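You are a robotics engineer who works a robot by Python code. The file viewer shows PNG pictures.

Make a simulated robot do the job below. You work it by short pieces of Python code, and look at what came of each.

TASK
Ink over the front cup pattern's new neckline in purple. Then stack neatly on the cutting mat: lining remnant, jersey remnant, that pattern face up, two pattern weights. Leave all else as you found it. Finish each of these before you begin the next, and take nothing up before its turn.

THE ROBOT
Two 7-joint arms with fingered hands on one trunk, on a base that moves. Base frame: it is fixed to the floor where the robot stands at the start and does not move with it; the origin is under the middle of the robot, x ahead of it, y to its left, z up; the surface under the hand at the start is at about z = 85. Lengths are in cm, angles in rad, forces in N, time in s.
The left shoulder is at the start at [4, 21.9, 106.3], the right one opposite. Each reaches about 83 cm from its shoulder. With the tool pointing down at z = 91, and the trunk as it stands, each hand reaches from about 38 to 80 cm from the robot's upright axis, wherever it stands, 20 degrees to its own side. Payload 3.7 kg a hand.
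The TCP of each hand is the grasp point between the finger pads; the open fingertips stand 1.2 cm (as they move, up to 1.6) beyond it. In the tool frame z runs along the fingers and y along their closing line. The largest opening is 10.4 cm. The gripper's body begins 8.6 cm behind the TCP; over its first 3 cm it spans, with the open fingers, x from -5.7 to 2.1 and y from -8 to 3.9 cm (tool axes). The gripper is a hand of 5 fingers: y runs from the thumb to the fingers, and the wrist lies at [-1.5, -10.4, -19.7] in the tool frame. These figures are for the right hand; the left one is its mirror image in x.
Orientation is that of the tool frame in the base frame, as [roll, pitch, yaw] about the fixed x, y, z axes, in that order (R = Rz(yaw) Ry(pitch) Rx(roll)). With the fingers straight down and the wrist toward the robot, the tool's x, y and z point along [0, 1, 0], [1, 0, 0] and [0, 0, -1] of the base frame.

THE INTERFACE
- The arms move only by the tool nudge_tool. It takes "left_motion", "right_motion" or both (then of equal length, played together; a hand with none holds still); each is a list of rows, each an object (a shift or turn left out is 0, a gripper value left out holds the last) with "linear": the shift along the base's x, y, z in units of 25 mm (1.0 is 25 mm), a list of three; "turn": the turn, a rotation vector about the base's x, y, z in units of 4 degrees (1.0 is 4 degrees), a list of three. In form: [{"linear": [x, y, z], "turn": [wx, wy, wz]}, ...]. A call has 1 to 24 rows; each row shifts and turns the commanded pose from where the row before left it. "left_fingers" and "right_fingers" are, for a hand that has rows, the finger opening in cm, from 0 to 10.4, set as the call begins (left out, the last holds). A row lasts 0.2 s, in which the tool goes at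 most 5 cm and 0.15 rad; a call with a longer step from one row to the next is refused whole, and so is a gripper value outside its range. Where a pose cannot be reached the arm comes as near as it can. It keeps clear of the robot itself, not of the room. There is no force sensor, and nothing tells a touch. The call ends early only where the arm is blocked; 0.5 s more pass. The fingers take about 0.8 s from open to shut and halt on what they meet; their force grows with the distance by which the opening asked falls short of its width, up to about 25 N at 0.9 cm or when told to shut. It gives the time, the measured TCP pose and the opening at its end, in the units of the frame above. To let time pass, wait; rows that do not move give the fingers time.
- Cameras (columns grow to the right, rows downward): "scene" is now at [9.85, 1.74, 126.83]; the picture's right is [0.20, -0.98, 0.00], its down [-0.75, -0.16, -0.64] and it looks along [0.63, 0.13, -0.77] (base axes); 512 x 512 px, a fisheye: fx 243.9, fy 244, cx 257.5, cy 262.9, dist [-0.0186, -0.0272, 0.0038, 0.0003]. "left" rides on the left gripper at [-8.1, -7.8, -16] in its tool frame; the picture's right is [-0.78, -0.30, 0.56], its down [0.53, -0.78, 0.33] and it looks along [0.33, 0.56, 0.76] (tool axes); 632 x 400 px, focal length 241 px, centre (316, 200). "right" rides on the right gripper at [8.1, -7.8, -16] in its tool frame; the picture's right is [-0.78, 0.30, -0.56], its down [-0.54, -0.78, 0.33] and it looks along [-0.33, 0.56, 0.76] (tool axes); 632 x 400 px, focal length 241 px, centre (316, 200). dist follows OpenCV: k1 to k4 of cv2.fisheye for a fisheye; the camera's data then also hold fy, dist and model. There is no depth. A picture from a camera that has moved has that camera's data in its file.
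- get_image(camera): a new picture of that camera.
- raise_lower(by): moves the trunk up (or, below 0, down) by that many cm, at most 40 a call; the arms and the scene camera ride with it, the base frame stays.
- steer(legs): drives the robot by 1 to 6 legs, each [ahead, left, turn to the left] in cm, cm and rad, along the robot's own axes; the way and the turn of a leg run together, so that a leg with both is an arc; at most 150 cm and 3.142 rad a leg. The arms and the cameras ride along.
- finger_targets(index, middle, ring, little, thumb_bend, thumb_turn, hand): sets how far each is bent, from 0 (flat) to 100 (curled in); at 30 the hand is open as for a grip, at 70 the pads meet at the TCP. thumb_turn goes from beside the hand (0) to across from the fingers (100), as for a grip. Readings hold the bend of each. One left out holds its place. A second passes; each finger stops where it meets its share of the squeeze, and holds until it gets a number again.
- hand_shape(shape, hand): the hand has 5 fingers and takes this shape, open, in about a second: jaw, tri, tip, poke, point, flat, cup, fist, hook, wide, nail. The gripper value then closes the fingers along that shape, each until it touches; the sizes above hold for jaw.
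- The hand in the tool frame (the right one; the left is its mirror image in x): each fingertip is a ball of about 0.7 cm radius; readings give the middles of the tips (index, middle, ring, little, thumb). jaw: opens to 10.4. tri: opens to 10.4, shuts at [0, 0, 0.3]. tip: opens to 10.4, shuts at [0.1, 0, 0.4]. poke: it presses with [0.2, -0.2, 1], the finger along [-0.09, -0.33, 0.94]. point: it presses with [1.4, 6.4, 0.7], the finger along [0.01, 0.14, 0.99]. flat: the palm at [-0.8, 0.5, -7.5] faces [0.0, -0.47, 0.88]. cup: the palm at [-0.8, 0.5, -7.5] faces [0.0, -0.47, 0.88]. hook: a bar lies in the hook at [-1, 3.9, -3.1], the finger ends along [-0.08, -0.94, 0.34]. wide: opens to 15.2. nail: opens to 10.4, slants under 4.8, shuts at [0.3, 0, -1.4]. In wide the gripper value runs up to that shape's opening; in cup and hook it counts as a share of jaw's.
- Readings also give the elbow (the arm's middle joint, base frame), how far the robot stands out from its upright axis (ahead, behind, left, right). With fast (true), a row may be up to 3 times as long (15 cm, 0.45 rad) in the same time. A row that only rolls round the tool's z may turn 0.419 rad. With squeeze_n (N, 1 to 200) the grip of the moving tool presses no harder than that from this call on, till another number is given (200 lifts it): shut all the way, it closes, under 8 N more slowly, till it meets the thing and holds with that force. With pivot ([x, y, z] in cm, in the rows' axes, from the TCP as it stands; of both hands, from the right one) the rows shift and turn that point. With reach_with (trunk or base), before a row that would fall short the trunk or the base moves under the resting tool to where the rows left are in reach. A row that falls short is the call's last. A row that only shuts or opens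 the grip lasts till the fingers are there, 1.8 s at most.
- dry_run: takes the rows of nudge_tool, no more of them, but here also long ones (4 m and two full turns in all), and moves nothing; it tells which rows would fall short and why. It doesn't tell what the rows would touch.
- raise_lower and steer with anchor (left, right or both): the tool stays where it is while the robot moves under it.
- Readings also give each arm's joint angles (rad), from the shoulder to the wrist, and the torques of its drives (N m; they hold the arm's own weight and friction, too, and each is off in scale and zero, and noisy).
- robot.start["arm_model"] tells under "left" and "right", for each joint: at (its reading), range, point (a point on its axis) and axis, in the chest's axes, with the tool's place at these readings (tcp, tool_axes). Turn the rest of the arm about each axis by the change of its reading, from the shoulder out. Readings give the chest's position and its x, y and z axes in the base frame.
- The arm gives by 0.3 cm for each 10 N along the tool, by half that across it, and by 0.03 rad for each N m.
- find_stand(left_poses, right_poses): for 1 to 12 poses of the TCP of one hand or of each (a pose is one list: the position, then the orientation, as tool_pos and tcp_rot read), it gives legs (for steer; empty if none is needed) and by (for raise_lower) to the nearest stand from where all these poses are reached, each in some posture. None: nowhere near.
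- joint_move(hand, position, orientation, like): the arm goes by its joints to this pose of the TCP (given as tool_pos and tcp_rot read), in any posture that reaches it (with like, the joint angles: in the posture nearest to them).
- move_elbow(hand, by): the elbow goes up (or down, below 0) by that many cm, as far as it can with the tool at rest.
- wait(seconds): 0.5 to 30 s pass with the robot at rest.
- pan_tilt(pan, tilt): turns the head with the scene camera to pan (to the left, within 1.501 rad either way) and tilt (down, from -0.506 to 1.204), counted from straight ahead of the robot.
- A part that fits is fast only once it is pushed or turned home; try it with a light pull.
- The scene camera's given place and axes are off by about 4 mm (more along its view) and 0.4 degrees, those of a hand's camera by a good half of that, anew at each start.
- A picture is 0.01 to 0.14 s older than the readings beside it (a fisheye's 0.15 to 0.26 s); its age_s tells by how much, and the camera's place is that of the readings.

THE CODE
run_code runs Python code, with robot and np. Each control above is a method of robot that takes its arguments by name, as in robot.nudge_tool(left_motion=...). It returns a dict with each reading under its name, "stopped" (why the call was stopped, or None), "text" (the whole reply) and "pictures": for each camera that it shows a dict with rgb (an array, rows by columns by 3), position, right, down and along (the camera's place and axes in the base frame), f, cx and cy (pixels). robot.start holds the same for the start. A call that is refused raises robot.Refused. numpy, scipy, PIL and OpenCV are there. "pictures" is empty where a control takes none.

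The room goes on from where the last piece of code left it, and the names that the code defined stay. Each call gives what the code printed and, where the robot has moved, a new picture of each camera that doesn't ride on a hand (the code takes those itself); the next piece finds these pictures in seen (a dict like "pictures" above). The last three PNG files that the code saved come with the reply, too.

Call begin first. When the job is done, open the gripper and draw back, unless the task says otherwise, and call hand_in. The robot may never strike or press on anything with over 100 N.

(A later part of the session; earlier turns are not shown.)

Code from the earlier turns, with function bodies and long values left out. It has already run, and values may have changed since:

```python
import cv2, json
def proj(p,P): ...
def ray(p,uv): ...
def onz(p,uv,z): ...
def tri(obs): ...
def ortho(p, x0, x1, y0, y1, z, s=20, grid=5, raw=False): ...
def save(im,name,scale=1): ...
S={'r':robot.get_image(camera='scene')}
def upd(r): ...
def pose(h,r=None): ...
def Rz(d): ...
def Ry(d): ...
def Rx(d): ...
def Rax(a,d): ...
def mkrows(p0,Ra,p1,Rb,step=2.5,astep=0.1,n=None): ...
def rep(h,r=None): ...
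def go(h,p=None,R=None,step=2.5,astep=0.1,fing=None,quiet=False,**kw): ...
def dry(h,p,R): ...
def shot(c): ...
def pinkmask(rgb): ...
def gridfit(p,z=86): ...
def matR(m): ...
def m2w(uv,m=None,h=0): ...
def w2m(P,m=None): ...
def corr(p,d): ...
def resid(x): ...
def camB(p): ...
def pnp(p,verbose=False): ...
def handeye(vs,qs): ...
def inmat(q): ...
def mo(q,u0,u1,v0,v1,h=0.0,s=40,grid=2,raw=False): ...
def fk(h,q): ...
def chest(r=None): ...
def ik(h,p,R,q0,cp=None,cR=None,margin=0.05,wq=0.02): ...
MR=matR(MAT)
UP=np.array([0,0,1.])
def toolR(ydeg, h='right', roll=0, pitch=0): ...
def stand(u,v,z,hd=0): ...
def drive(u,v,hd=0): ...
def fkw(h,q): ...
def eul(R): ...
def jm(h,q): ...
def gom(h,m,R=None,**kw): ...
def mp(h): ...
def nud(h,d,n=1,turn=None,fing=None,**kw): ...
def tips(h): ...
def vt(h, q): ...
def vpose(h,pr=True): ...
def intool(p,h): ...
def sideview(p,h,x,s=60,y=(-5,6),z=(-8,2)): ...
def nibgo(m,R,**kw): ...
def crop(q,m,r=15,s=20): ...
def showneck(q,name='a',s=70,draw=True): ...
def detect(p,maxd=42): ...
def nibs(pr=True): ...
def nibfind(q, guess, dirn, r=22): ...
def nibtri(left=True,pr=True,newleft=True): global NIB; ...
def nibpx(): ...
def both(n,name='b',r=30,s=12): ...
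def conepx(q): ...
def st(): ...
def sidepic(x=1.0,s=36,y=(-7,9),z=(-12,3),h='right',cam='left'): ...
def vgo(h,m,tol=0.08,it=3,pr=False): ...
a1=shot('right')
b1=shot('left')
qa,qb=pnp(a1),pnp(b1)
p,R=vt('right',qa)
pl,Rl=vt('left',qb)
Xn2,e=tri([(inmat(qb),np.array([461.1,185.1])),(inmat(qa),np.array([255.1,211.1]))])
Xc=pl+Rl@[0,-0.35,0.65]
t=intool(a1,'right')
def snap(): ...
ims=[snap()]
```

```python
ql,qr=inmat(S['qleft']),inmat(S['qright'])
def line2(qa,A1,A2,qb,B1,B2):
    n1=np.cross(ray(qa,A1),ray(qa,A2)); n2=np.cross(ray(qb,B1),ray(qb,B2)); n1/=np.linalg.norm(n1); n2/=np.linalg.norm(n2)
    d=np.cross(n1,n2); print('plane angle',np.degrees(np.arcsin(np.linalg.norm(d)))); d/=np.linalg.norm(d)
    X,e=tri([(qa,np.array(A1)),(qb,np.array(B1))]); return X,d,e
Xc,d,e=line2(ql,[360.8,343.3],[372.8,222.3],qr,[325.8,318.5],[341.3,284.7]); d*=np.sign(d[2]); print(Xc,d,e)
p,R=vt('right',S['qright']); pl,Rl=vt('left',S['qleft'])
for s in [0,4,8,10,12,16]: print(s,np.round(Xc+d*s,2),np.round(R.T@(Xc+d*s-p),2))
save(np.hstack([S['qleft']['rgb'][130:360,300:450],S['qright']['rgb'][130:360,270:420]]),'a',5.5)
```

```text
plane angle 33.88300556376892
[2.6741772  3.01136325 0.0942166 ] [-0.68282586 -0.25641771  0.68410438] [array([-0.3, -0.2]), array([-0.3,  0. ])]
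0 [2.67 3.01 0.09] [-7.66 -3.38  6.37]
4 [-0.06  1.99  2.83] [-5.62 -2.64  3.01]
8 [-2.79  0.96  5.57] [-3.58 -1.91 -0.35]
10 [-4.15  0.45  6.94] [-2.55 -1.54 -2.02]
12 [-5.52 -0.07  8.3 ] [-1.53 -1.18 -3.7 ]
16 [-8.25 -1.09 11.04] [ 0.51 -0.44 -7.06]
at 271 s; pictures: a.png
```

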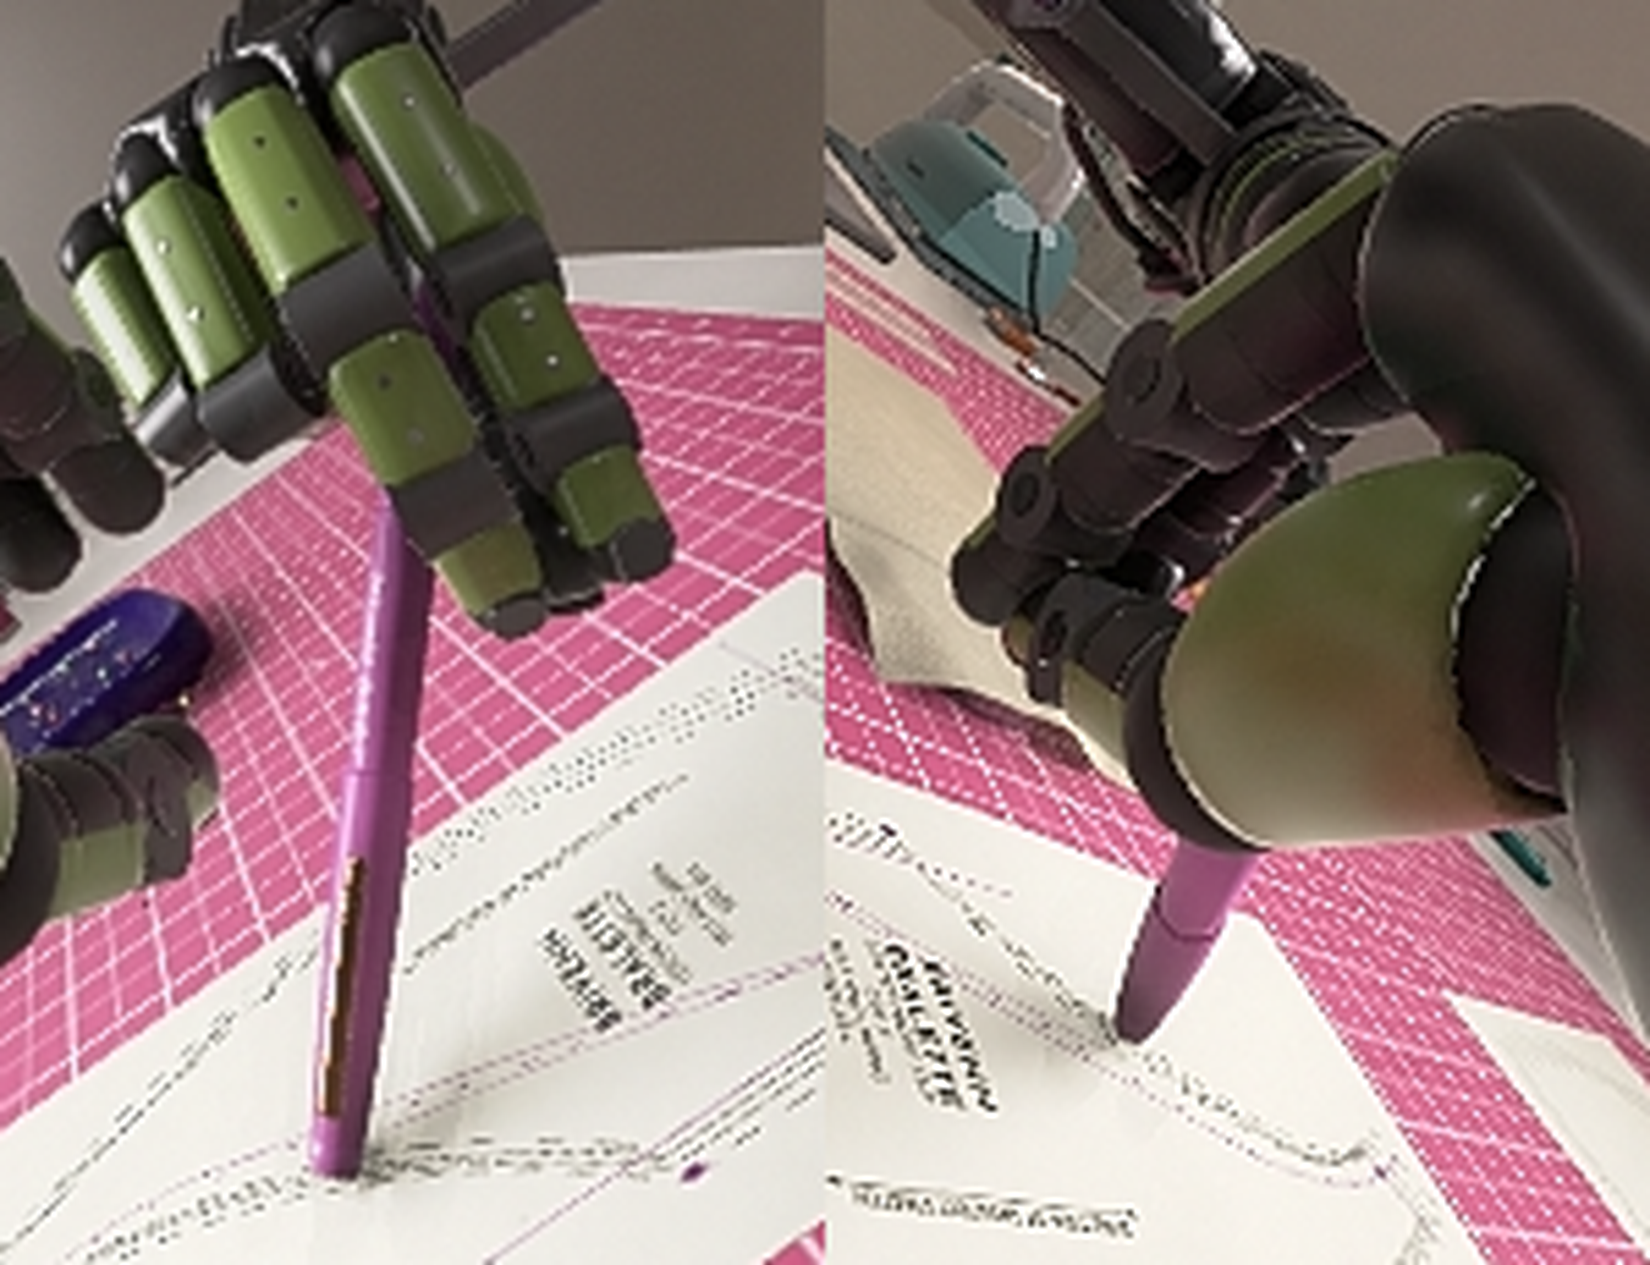

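```python
dh=np.r_[d[:2],0]/np.linalg.norm(d[:2]); e1=np.cross(dh,UP); e1*=np.sign(e1[1]); e2=np.cross(e1,d); e2*=np.sign(e2[2])
ph=np.radians(25); zl=-(e2*np.cos(ph)+e1*np.sin(ph)); Rlm=np.array([-d,np.cross(zl,-d),zl]).T
Gl=Xc+d*4.6; print(Gl,np.round(Rlm,2))
q,e,pts=ik('left',m2w(Gl),MR@Rlm,np.array(S['r']['left_joint angles'])); print(np.round(q,2),round(e,2),np.round(w2m(pts[3])),np.round(w2m(pts[5])))
q,e,pts=ik('left',m2w(Gl-zl*4),MR@Rlm,q); print(np.round(q,2),round(e,2),np.round(w2m(pts[3])),np.round(w2m(pts[5])))
nud('left',[1,4,0],n=4)
gom('left',Gl-zl*4+[0,2.5,1],MR@Rlm,step=1,astep=0.05)
gom('left',Gl-zl*3,MR@Rlm,step=0.7,astep=0.05)
pl,Rl=vpose('left'); vpose('right')
def drawline(q,A,B,im=None,s=2.5,col=(0,255,0),n=9):
    im=cv2.resize(q['rgb'],None,fx=s,fy=s,interpolation=cv2.INTER_CUBIC) if im is None else im
    for t in np.linspace(0,1,n):
        uv=(proj(inmat(q),np.array(A)+(np.array(B)-np.array(A))*t)+0.5)*s-0.5
        if np.isfinite(uv).all(): cv2.circle(im,(int(round(uv[0])),int(round(uv[1]))),2,col,-1)
    return im
save(drawline(S['qleft'],Xc,Xc+16*d),'a'); save(drawline(S['qright'],Xc,Xc+16*d),'b')
```

```text
[-0.46682175  1.83184177  3.24109675] [[ 0.68  0.59 -0.43]
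 [ 0.26 -0.75 -0.61]
 [-0.68  0.31 -0.66]]
[ 0.77  0.2  -0.68  1.01  1.77 -1.17 -0.59] 0.0 [-24.  33.  13.] [ 3. 22. 12.]
[ 0.83  0.23 -0.65  0.98  1.79 -1.23 -0.58] 0.0 [-23.  34.  15.] [ 5. 25. 15.]
left [58.58, 21.84, 92.34] [2.697, 0.755, 0.143] w 2.66 q [0.848, 0.295, -0.672, 1.009, 1.855, -1.251, -0.576] elb [40.28, 55.8, 101.34] stop None
  err [ 0.23 -0.02  0.02] 0.43
left [57.31, 18.83, 90.62] [2.707, 0.753, 0.157] w 2.66 q [0.822, 0.243, -0.695, 1.012, 1.812, -1.19, -0.567] elb [39.85, 54.1, 99.97] stop None
  err [ 0.02 -0.07 -0.04] 0.18
vis [0.734 3.39  5.175] n 63 read [0.86 3.61 5.18] rot [ 0.06 -0.   -0.02]
vis [-5.696  3.672  6.435] n 51 read [-5.55  3.57  6.43] rot [-0.04 -0.22 -0.18]
at 279 s; pictures: scene, a.png, b.png
```

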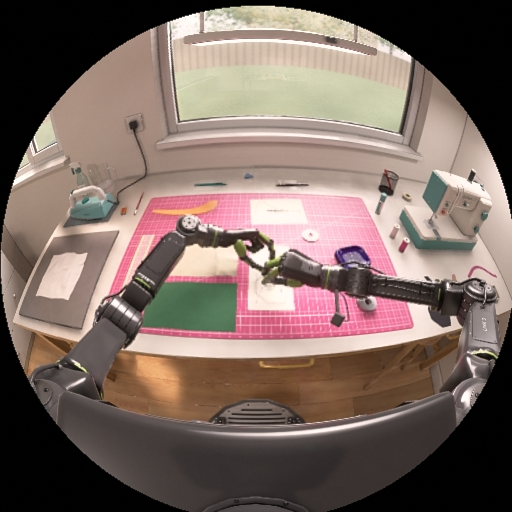

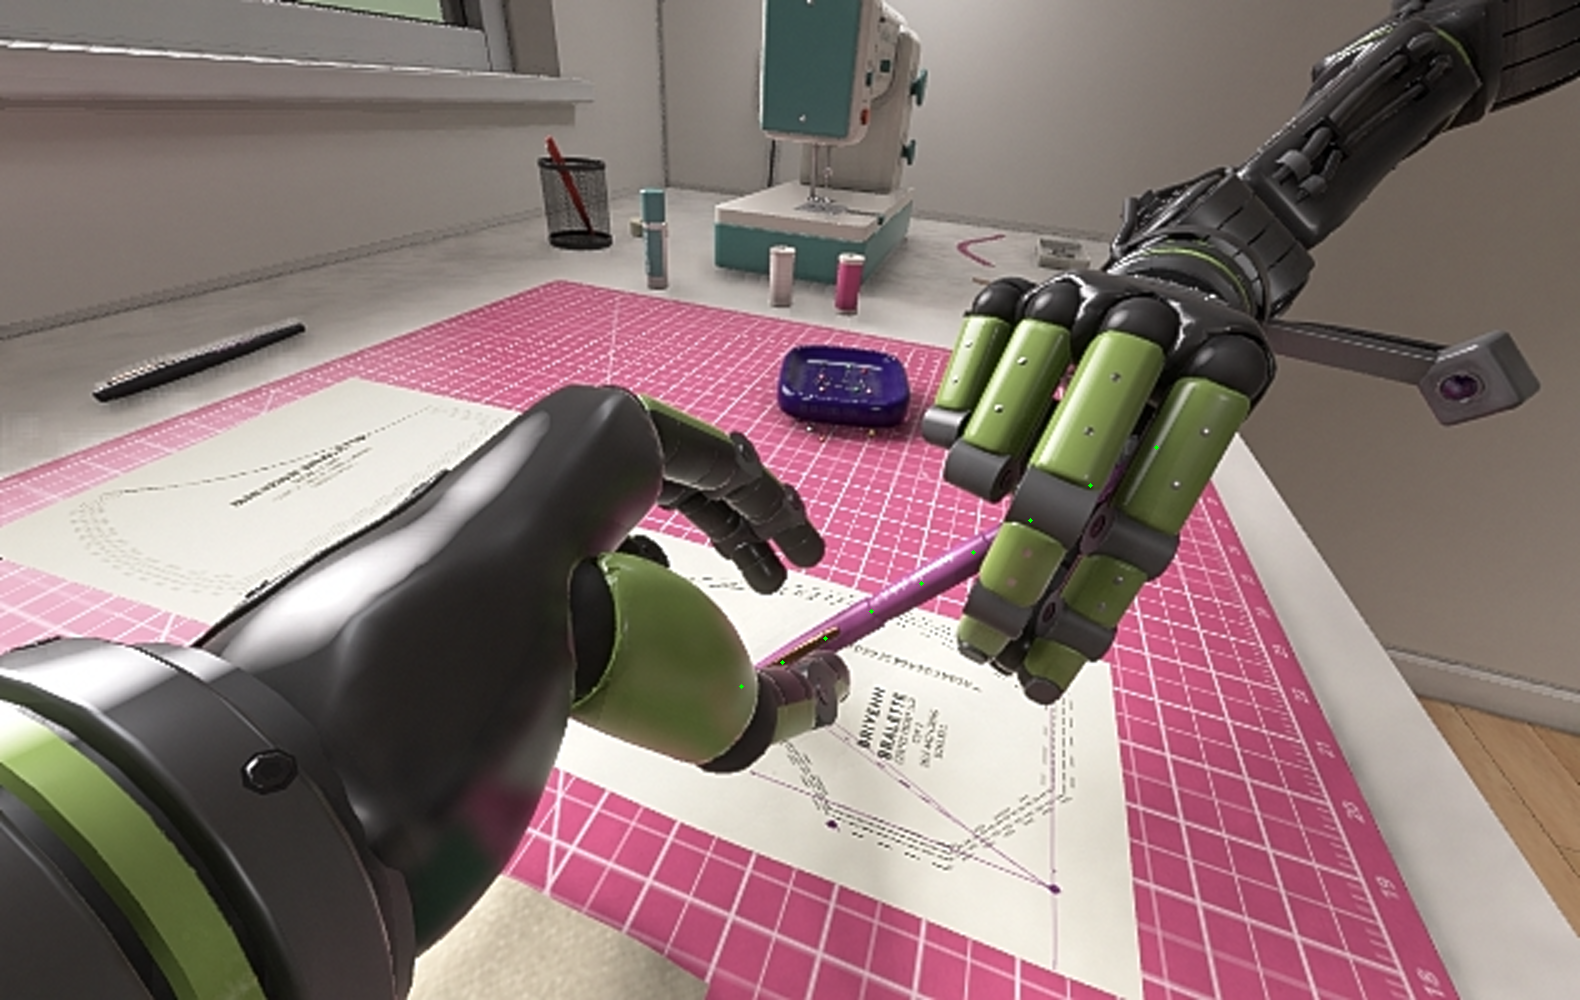

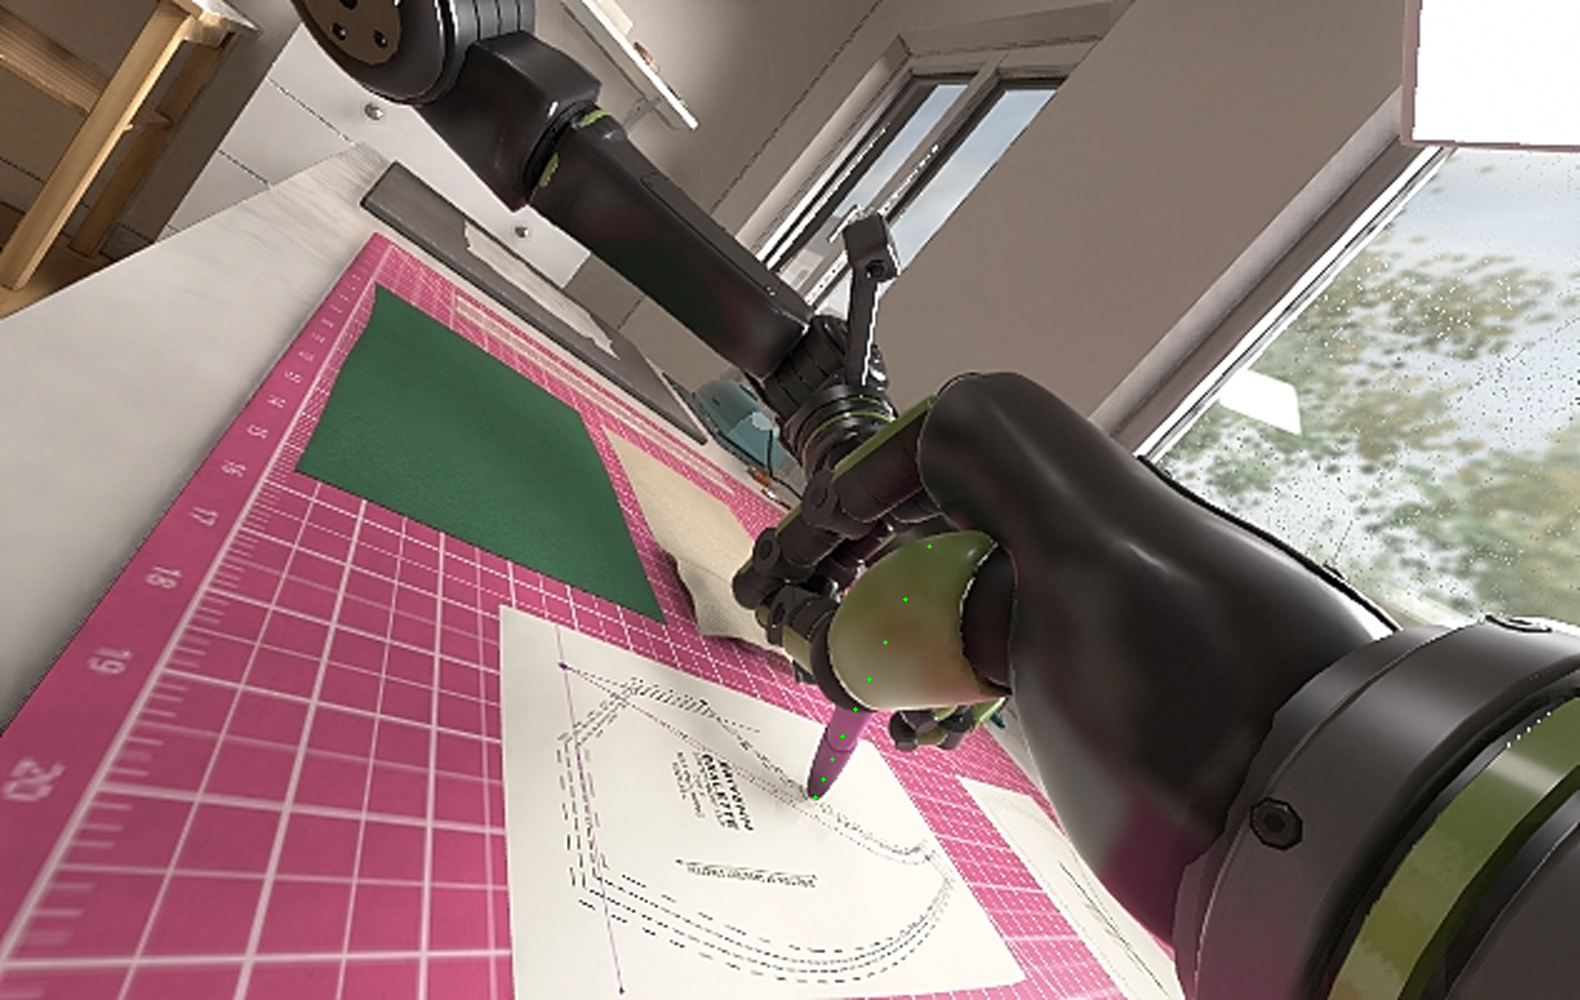

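```python
Xj,e=tri([(ql,np.array([368.6,269.9])),(qr,np.array([335.5,296.8])),(inmat(S['qleft']),np.array([348.9,242.5]))]); print(Xj,e,(Xj-Xc)@d,Xj-Xc-d*((Xj-Xc)@d))
Gl=Xj-d*1.4-Rlm@[0,-0.12,0.08]; print(Gl)
pl,Rl=vgo('left',Gl,tol=0.07,it=3); print(Rl.T@(Xj-pl))
a1=S['qleft']
r=nud('left',[0,0,0],n=1,fing=0,squeeze_n=5); r=nud('left',[0,0,0],n=2)
print(r['left_grip_width'],[r['left_fingertips'][k] for k in (0,1,4)]); vpose('left'); vpose('right')
save(np.vstack([np.hstack([a1['rgb'][160:300,260:450],S['qleft']['rgb'][160:300,260:450]]),np.hstack([qr['rgb'][210:350,240:430],S['qright']['rgb'][210:350,240:430]])]),'a',4.5)
```

```text
[-1.55305257  1.22367937  4.13202123] [array([-0.2,  1. ]), array([ 1.2, -0.1]), array([1.3, 0.7])] 6.107135442468262 [-0.05711977 -0.22170618 -0.14011348]
[-0.49183449  1.54213482  3.26414894]
vis [-0.553  1.548  3.239] n 62 read [-0.39  1.77  3.09] rot [ 0.01 -0.07  0.09]
[-1.3770863  -0.07684932  0.03653751]
0.4 [[-0.81, 1.09, 0.35], [0.93, 0.8, 0.46], [0.08, -1.09, 0.27]]
vis [-0.528  1.546  3.244] n 62 read [-0.37  1.78  3.1 ] rot [ 0.04 -0.07  0.06]
vis [-5.701  3.677  6.435] n 49 read [-5.55  3.57  6.43] rot [-0.01 -0.18 -0.12]
at 284 s; pictures: scene, a.png
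```

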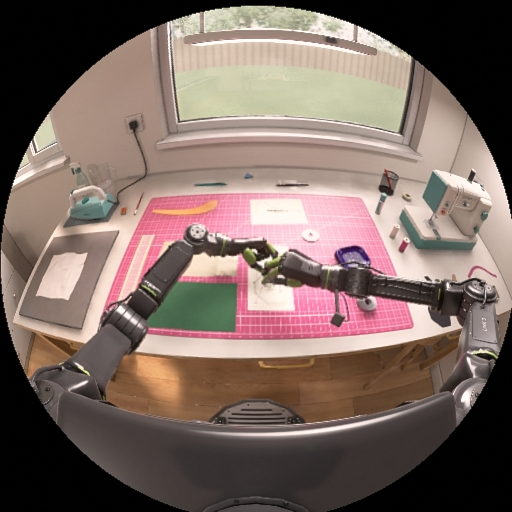

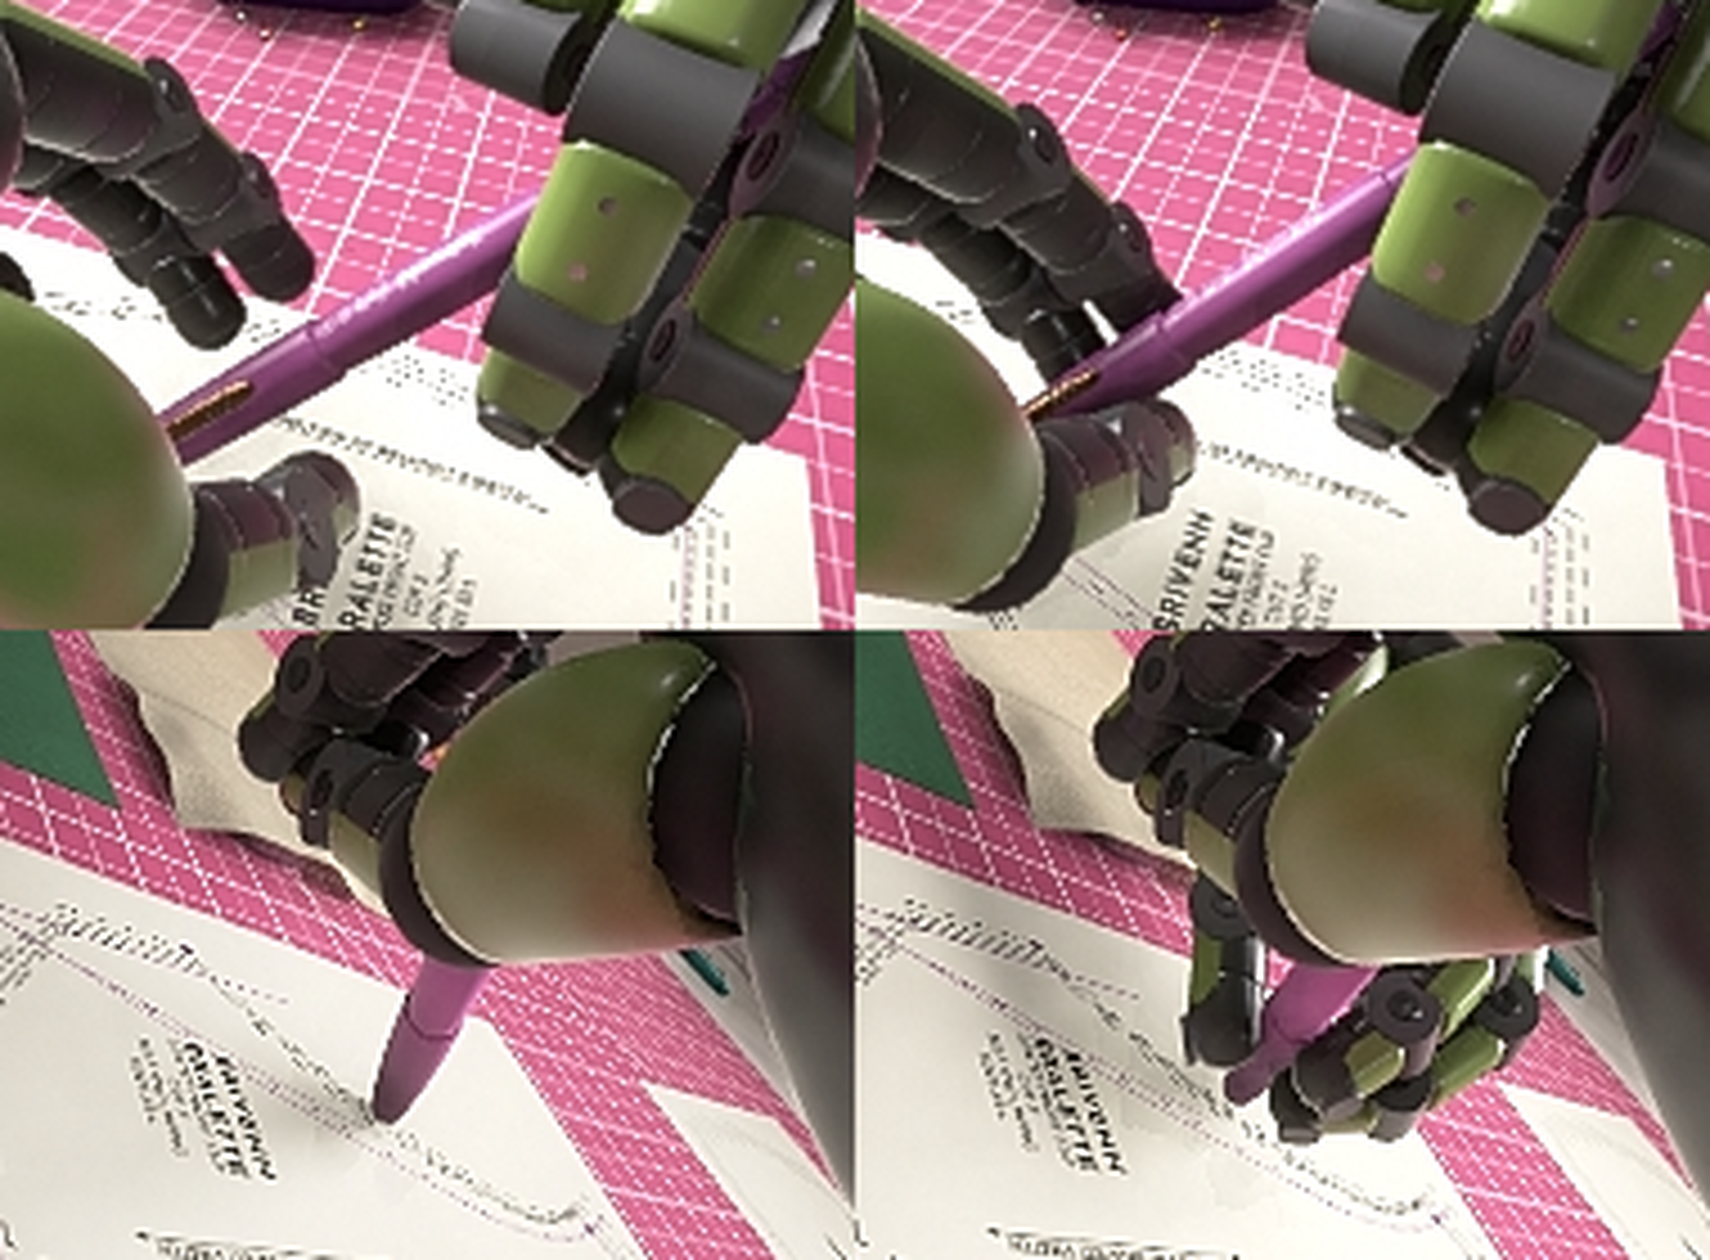

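```python
nud('right',[0,0,0],n=4,fing=4,squeeze_n=6)
nud('right',d*8,n=10)
nud('right',[-2,-5,1],n=4)
print(S['r']['left_grip_width'])
vpose('left'); vpose('right')
save(np.vstack([S['qleft']['rgb'],S['qright']['rgb']]),'a',2)
```

```text
0.0
vis [-0.548  1.505  3.263] n 94 read [-0.38  1.75  3.11] rot [-0.05  0.02 -0.01]
vis [-13.144  -3.353  12.916] n 63 read [-13.03  -3.57  12.93] rot [-0.   -0.28 -0.13]
at 290 s; pictures: scene, a.png
```

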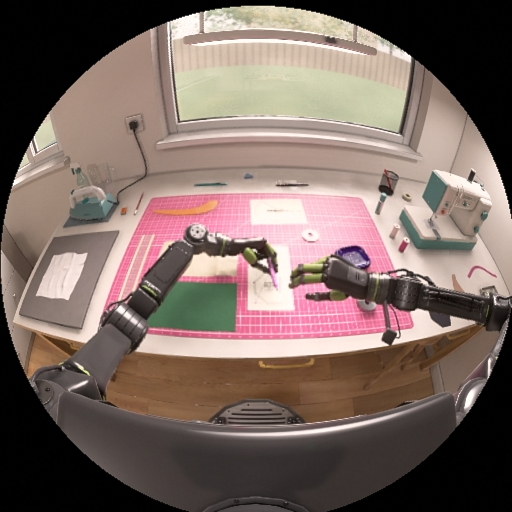

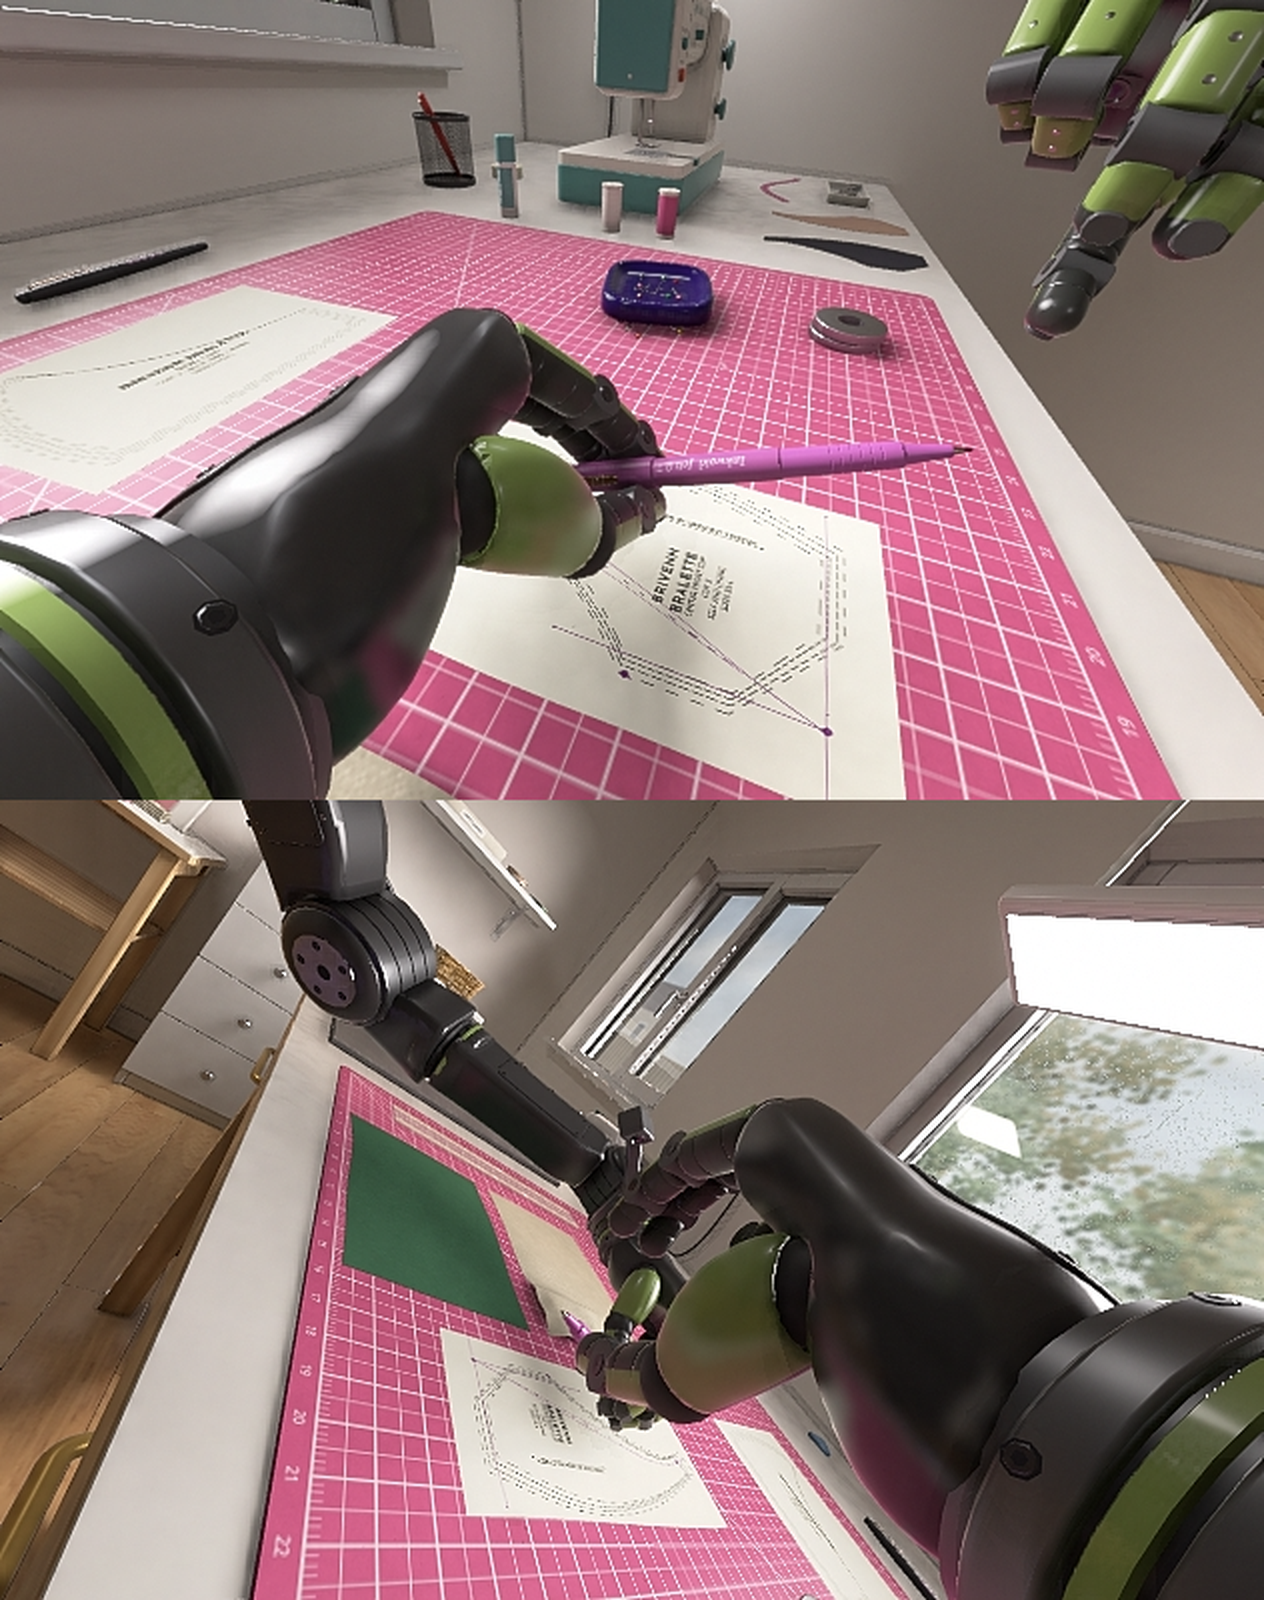

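```python
print(S['r']['left_fingertips'],S['r']['left_bend'])
gom('right',[-3,-10,9],toolR(60,pitch=35),step=1.5,fing=4)
vpose('left'); vpose('right')
save(S['qright']['rgb'],'a',2.5)
save(S['qleft']['rgb'][170:300,260:500],'b',6)
```

```text
[[-0.78, 0.56, 0.41], [0.98, 0.29, 0.43], [2.49, -0.51, -6.43], [3.63, -0.63, -6.83], [-0.03, -0.51, 0.26]] [70.0, 71.0, 100.0, 100.0, 70.0, 100.0]
right [50.63, 6.28, 94.28] [2.529, 0.007, 2.41] w 3.84 q [1.511, 1.148, -2.023, 1.841, 0.304, 0.319, 0.969] elb [14.64, -21.22, 118.46] stop None
  err [-0.11 -0.02 -0.15] 0.42
vis [-0.509  1.523  3.234] n 94 read [-0.34  1.76  3.09] rot [-0.05  0.03 -0.01]
vis [-3.262 -9.966  8.817] n 187 read [ -3.1  -10.04   8.85] rot [-0.16 -0.01 -0.05]
at 292 s; pictures: scene, a.png, b.png
```

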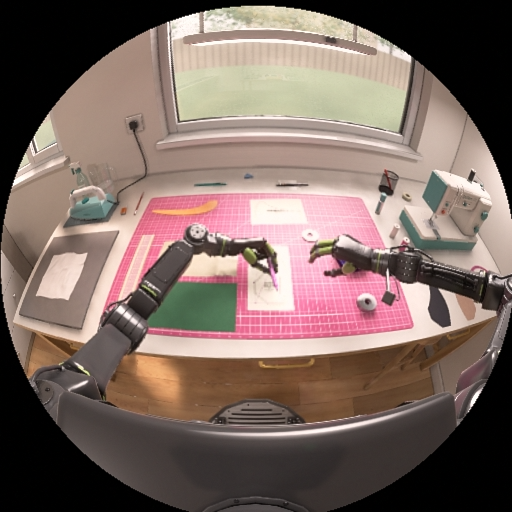

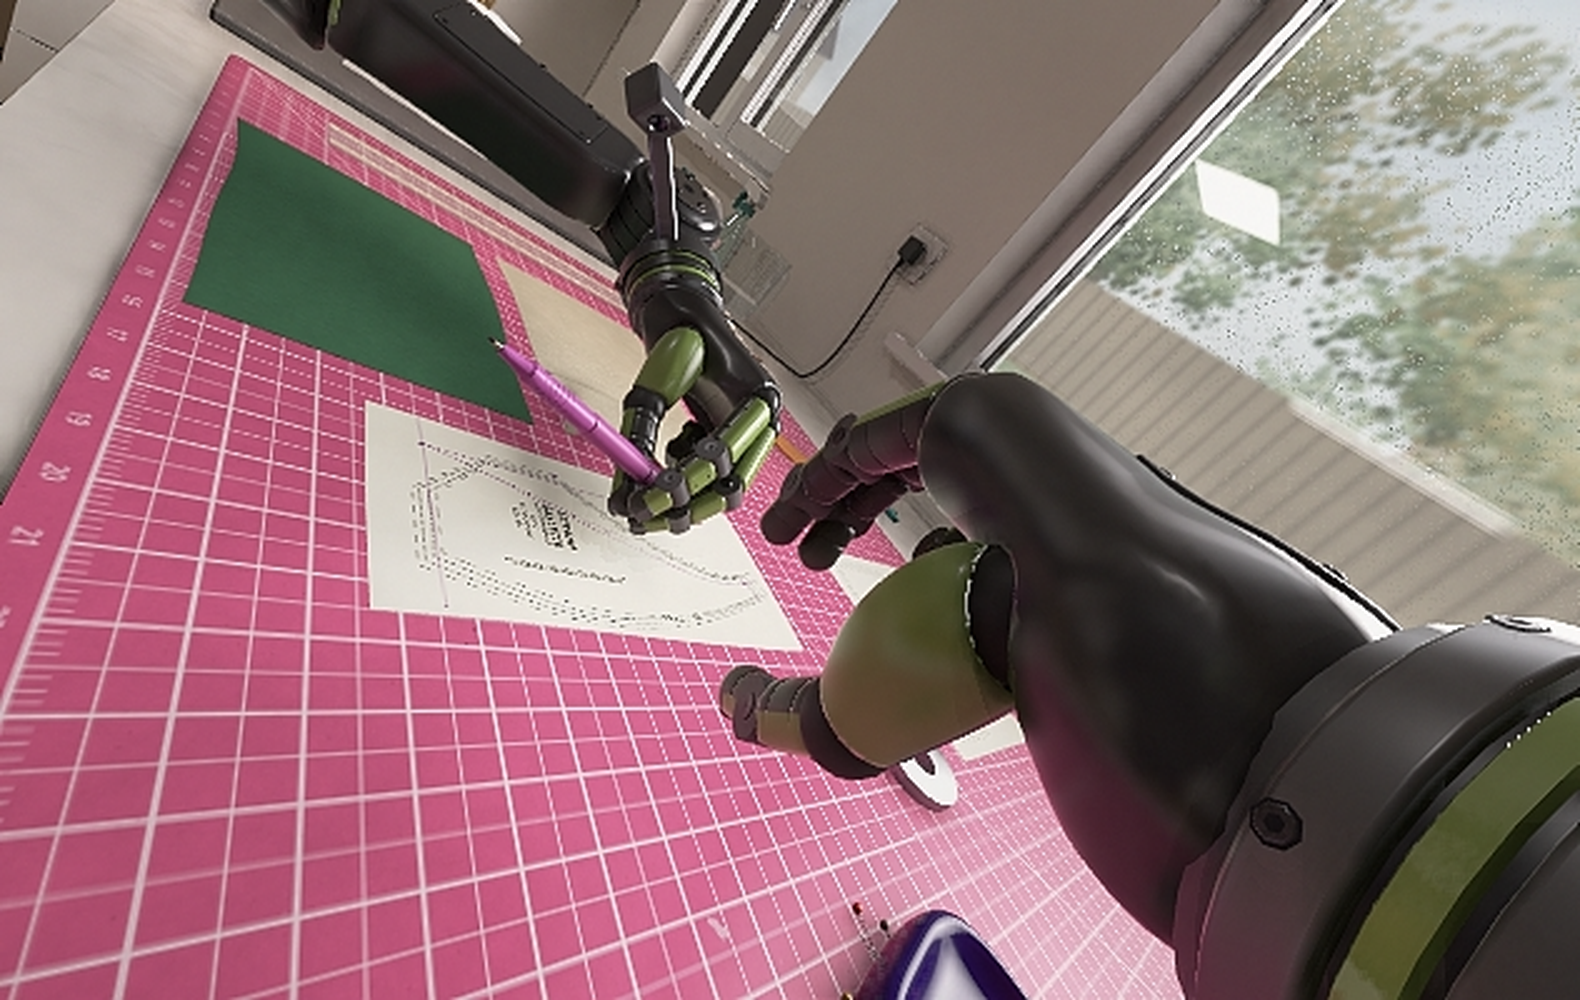

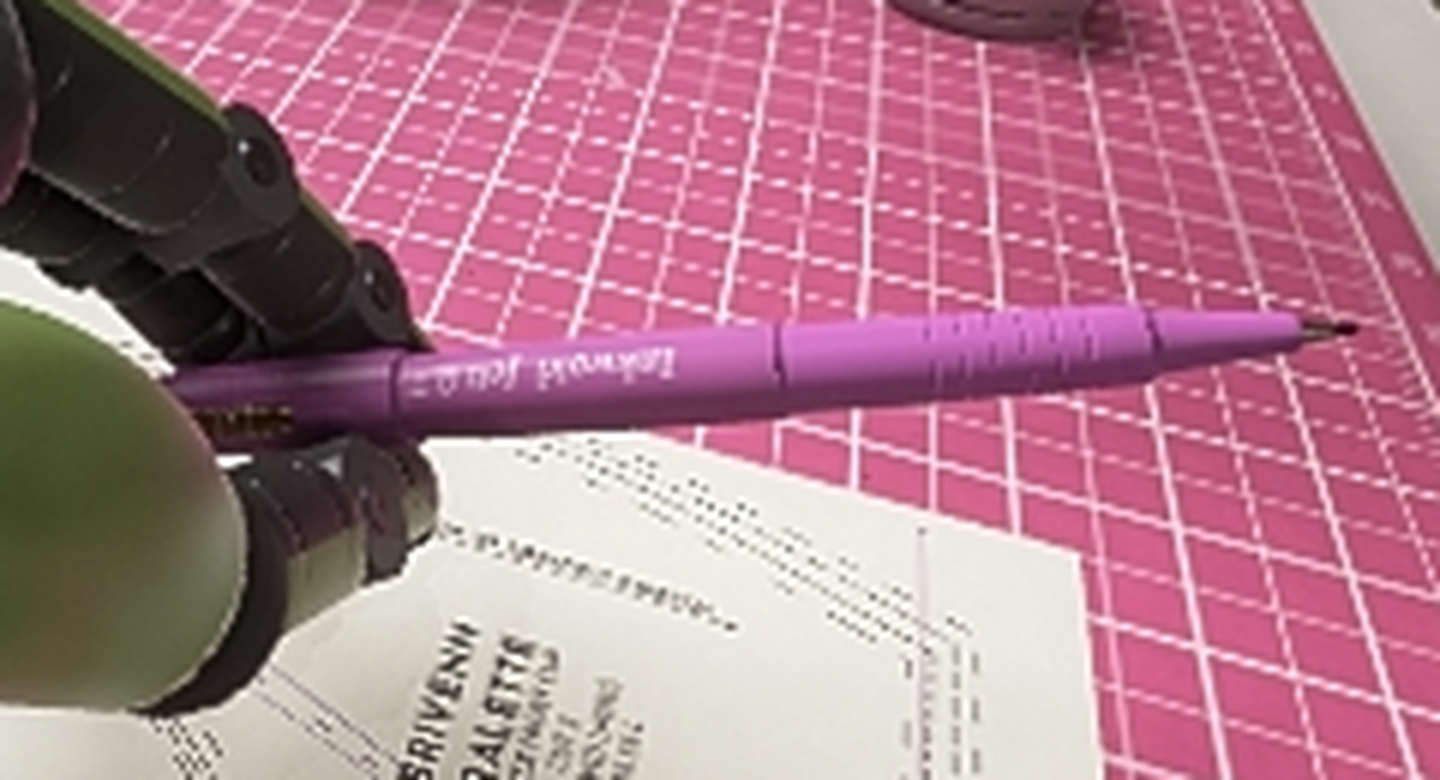

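```python
gom('right',[-8,-12,14],toolR(90,pitch=0),step=1.5)
def ft(h,**k):
    r=upd(robot.finger_targets(hand=h,**k)); print(k,r[h+'_grip_width'],r[h+'_bend'],r[h+'_fingertips']); return r
r=upd(robot.hand_shape(shape='hook',hand='right')); print(r['right_fingertips'])
ft('right',thumb_turn=100,thumb_bend=30)
for b in [60,70,80,90,100]:
    ft('right',index=b,middle=b,ring=b,little=b)
ft('right',index=100,middle=100,ring=100,little=100)
save(shot('right')['rgb'][100:330,230:480],'a',5)
```

```text
right [45.35, 5.34, 99.65] [-3.136, 0.003, 2.934] w 3.84 q [2.169, 0.86, -2.414, 1.813, -0.599, 0.803, 1.908] elb [19.75, -16.55, 130.86] stop None
  err [-0.08 -0.03  0.22] 0.37
[[0.81, 3.27, -1.55], [-1.02, 3.87, -0.78], [-2.79, 3.27, -1.47], [-4.64, 2.51, -2.85], [4.79, 5.03, -4.35]]
{'thumb_turn': 100, 'thumb_bend': 30} 4.6 [59.0, 52.0, 58.0, 68.0, 33.0, 19.0] [[0.78, 3.3, -1.7], [-0.97, 3.67, -0.91], [-2.77, 3.09, -1.47], [-4.75, 2.08, -3.08], [6.64, 3.24, -3.58]]
{'index': 60, 'middle': 60, 'ring': 60, 'little': 60} 6.43 [65.0, 57.0, 62.0, 70.0, 33.0, 19.0] [[0.75, 2.67, -1.31], [-1.12, 3.18, -0.72], [-2.81, 2.5, -1.13], [-4.76, 1.81, -2.69], [8.12, 0.96, -3.51]]
{'index': 70, 'middle': 70, 'ring': 70, 'little': 70} 7.96 [70.0, 61.0, 66.0, 71.0, 32.0, 24.0] [[0.77, 2.04, -1.05], [-1.16, 2.44, -0.34], [-2.85, 1.9, -0.8], [-4.99, 1.16, -2.32], [9.0, -1.96, -3.5]]
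{'index': 80, 'middle': 80, 'ring': 80, 'little': 80} 9.27 [72.0, 72.0, 73.0, 73.0, 33.0, 30.0] [[0.69, 1.32, -0.79], [-1.06, 1.21, -0.59], [-2.79, 0.77, -1.14], [-4.77, 0.7, -2.05], [9.04, -4.78, -3.88]]
{'index': 90, 'middle': 90, 'ring': 90, 'little': 90} 7.72 [77.0, 77.0, 78.0, 73.0, 30.0, 43.0] [[0.7, 0.37, -1.4], [-1.0, 0.11, -1.31], [-2.66, -0.43, -1.76], [-4.81, 0.85, -2.51], [7.77, -5.4, -2.6]]
{'index': 100, 'middle': 100, 'ring': 100, 'little': 100} 5.81 [82.0, 83.0, 83.0, 73.0, 31.0, 60.0] [[0.63, -0.67, -2.19], [-1.01, -0.97, -2.34], [-2.57, -1.32, -2.87], [-4.81, 0.85, -2.83], [5.62, -5.94, -1.07]]
{'index': 100, 'middle': 100, 'ring': 100, 'little': 100} 4.84 [88.0, 89.0, 89.0, 73.0, 34.0, 77.0] [[0.43, -1.55, -3.39], [-1.02, -1.57, -3.6], [-2.36, -1.97, -4.14], [-5.03, 1.12, -3.27], [3.64, -6.06, -0.31]]
at 305 s; pictures: scene, a.png
```

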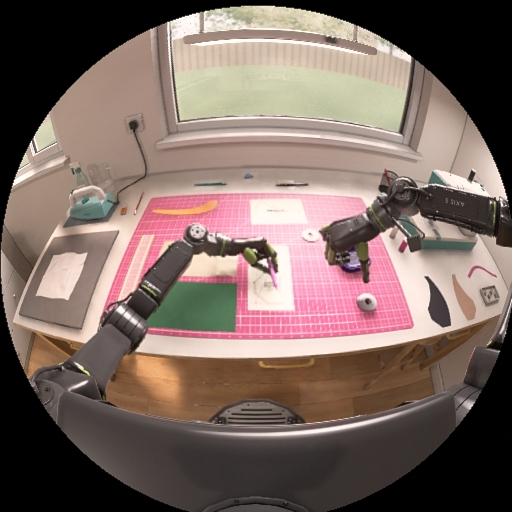

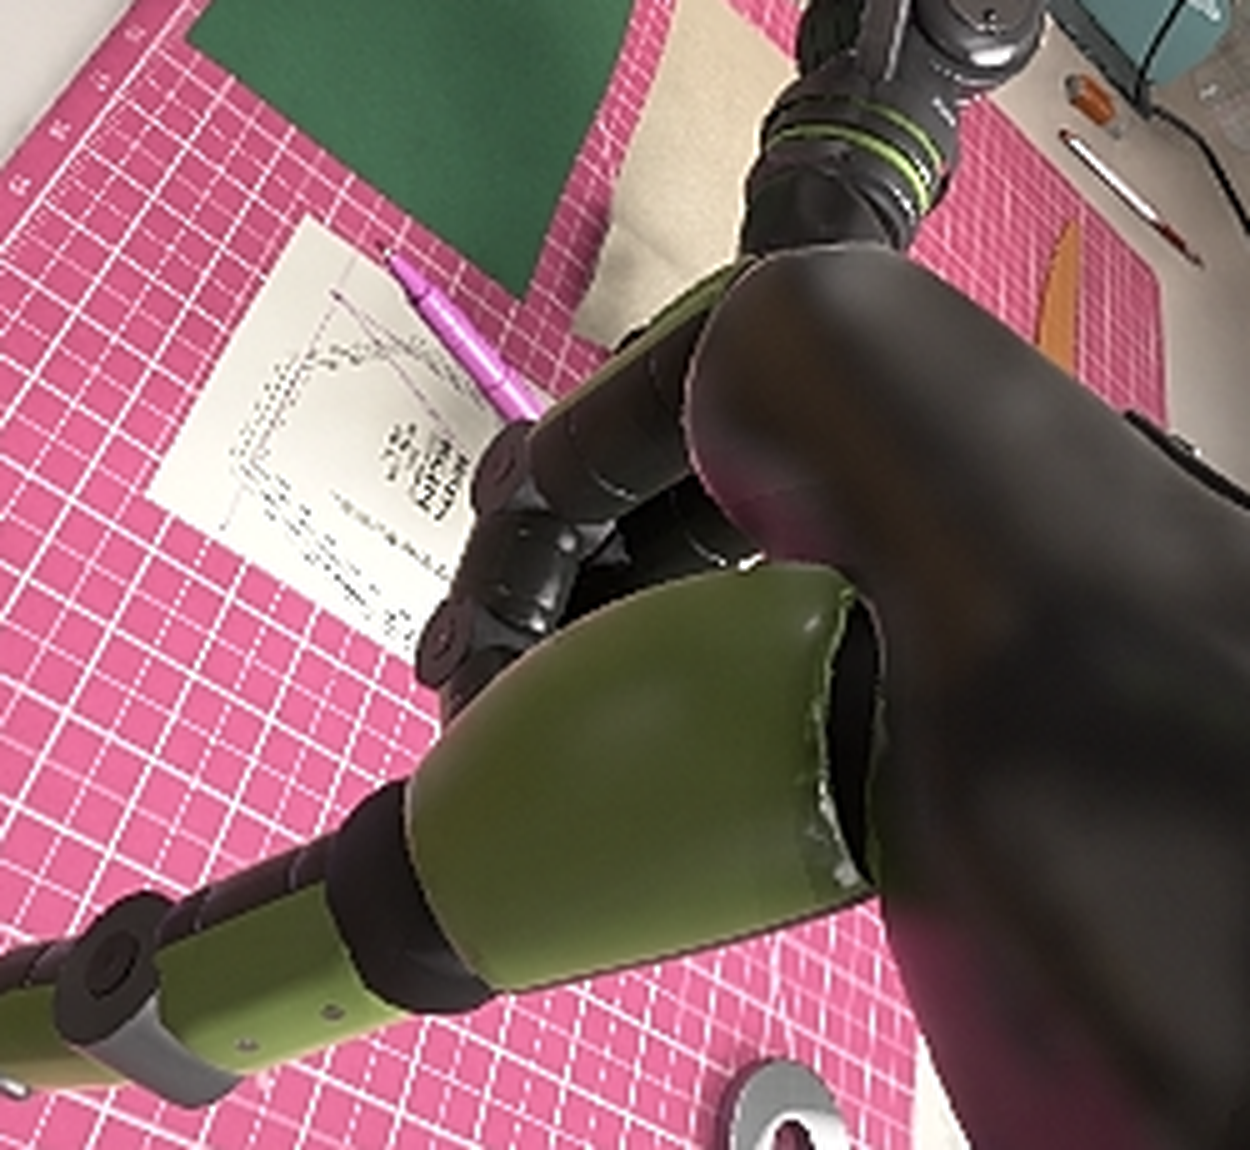

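```python
nud('right',[0,0,0],n=1,squeeze_n=16)
ft('right',index=100,middle=100,ring=100,little=100,thumb_turn=100,thumb_bend=30)
ft('right',index=100,middle=100,ring=100,little=100)
r=upd(robot.wait(seconds=1)); print(r['right_bend'],r['right_fingertips'])
p=shot('right'); save(p['rgb'][100:330,230:480],'a',5)
```

```text
{'index': 100, 'middle': 100, 'ring': 100, 'little': 100, 'thumb_turn': 100, 'thumb_bend': 30} 5.6 [96.0, 98.0, 98.0, 80.0, 33.0, 98.0] [[0.49, -1.21, -5.08], [-1.04, -1.03, -5.53], [-2.52, -1.32, -5.98], [-4.38, 0.83, -4.69], [0.0, -6.02, 0.16]]
{'index': 100, 'middle': 100, 'ring': 100, 'little': 100} 6.51 [100.0, 100.0, 100.0, 81.0, 33.0, 99.0] [[0.65, -0.61, -5.73], [-1.07, -0.73, -5.72], [-2.52, -1.01, -6.22], [-4.56, 0.88, -4.85], [0.0, -6.02, 0.16]]
[100.0, 100.0, 100.0, 81.0, 33.0, 99.0] [[0.59, -0.44, -5.84], [-1.07, -0.73, -5.72], [-2.52, -1.01, -6.22], [-4.56, 0.88, -4.85], [0.0, -6.02, 0.16]]
at 309 s; pictures: scene, a.png
```

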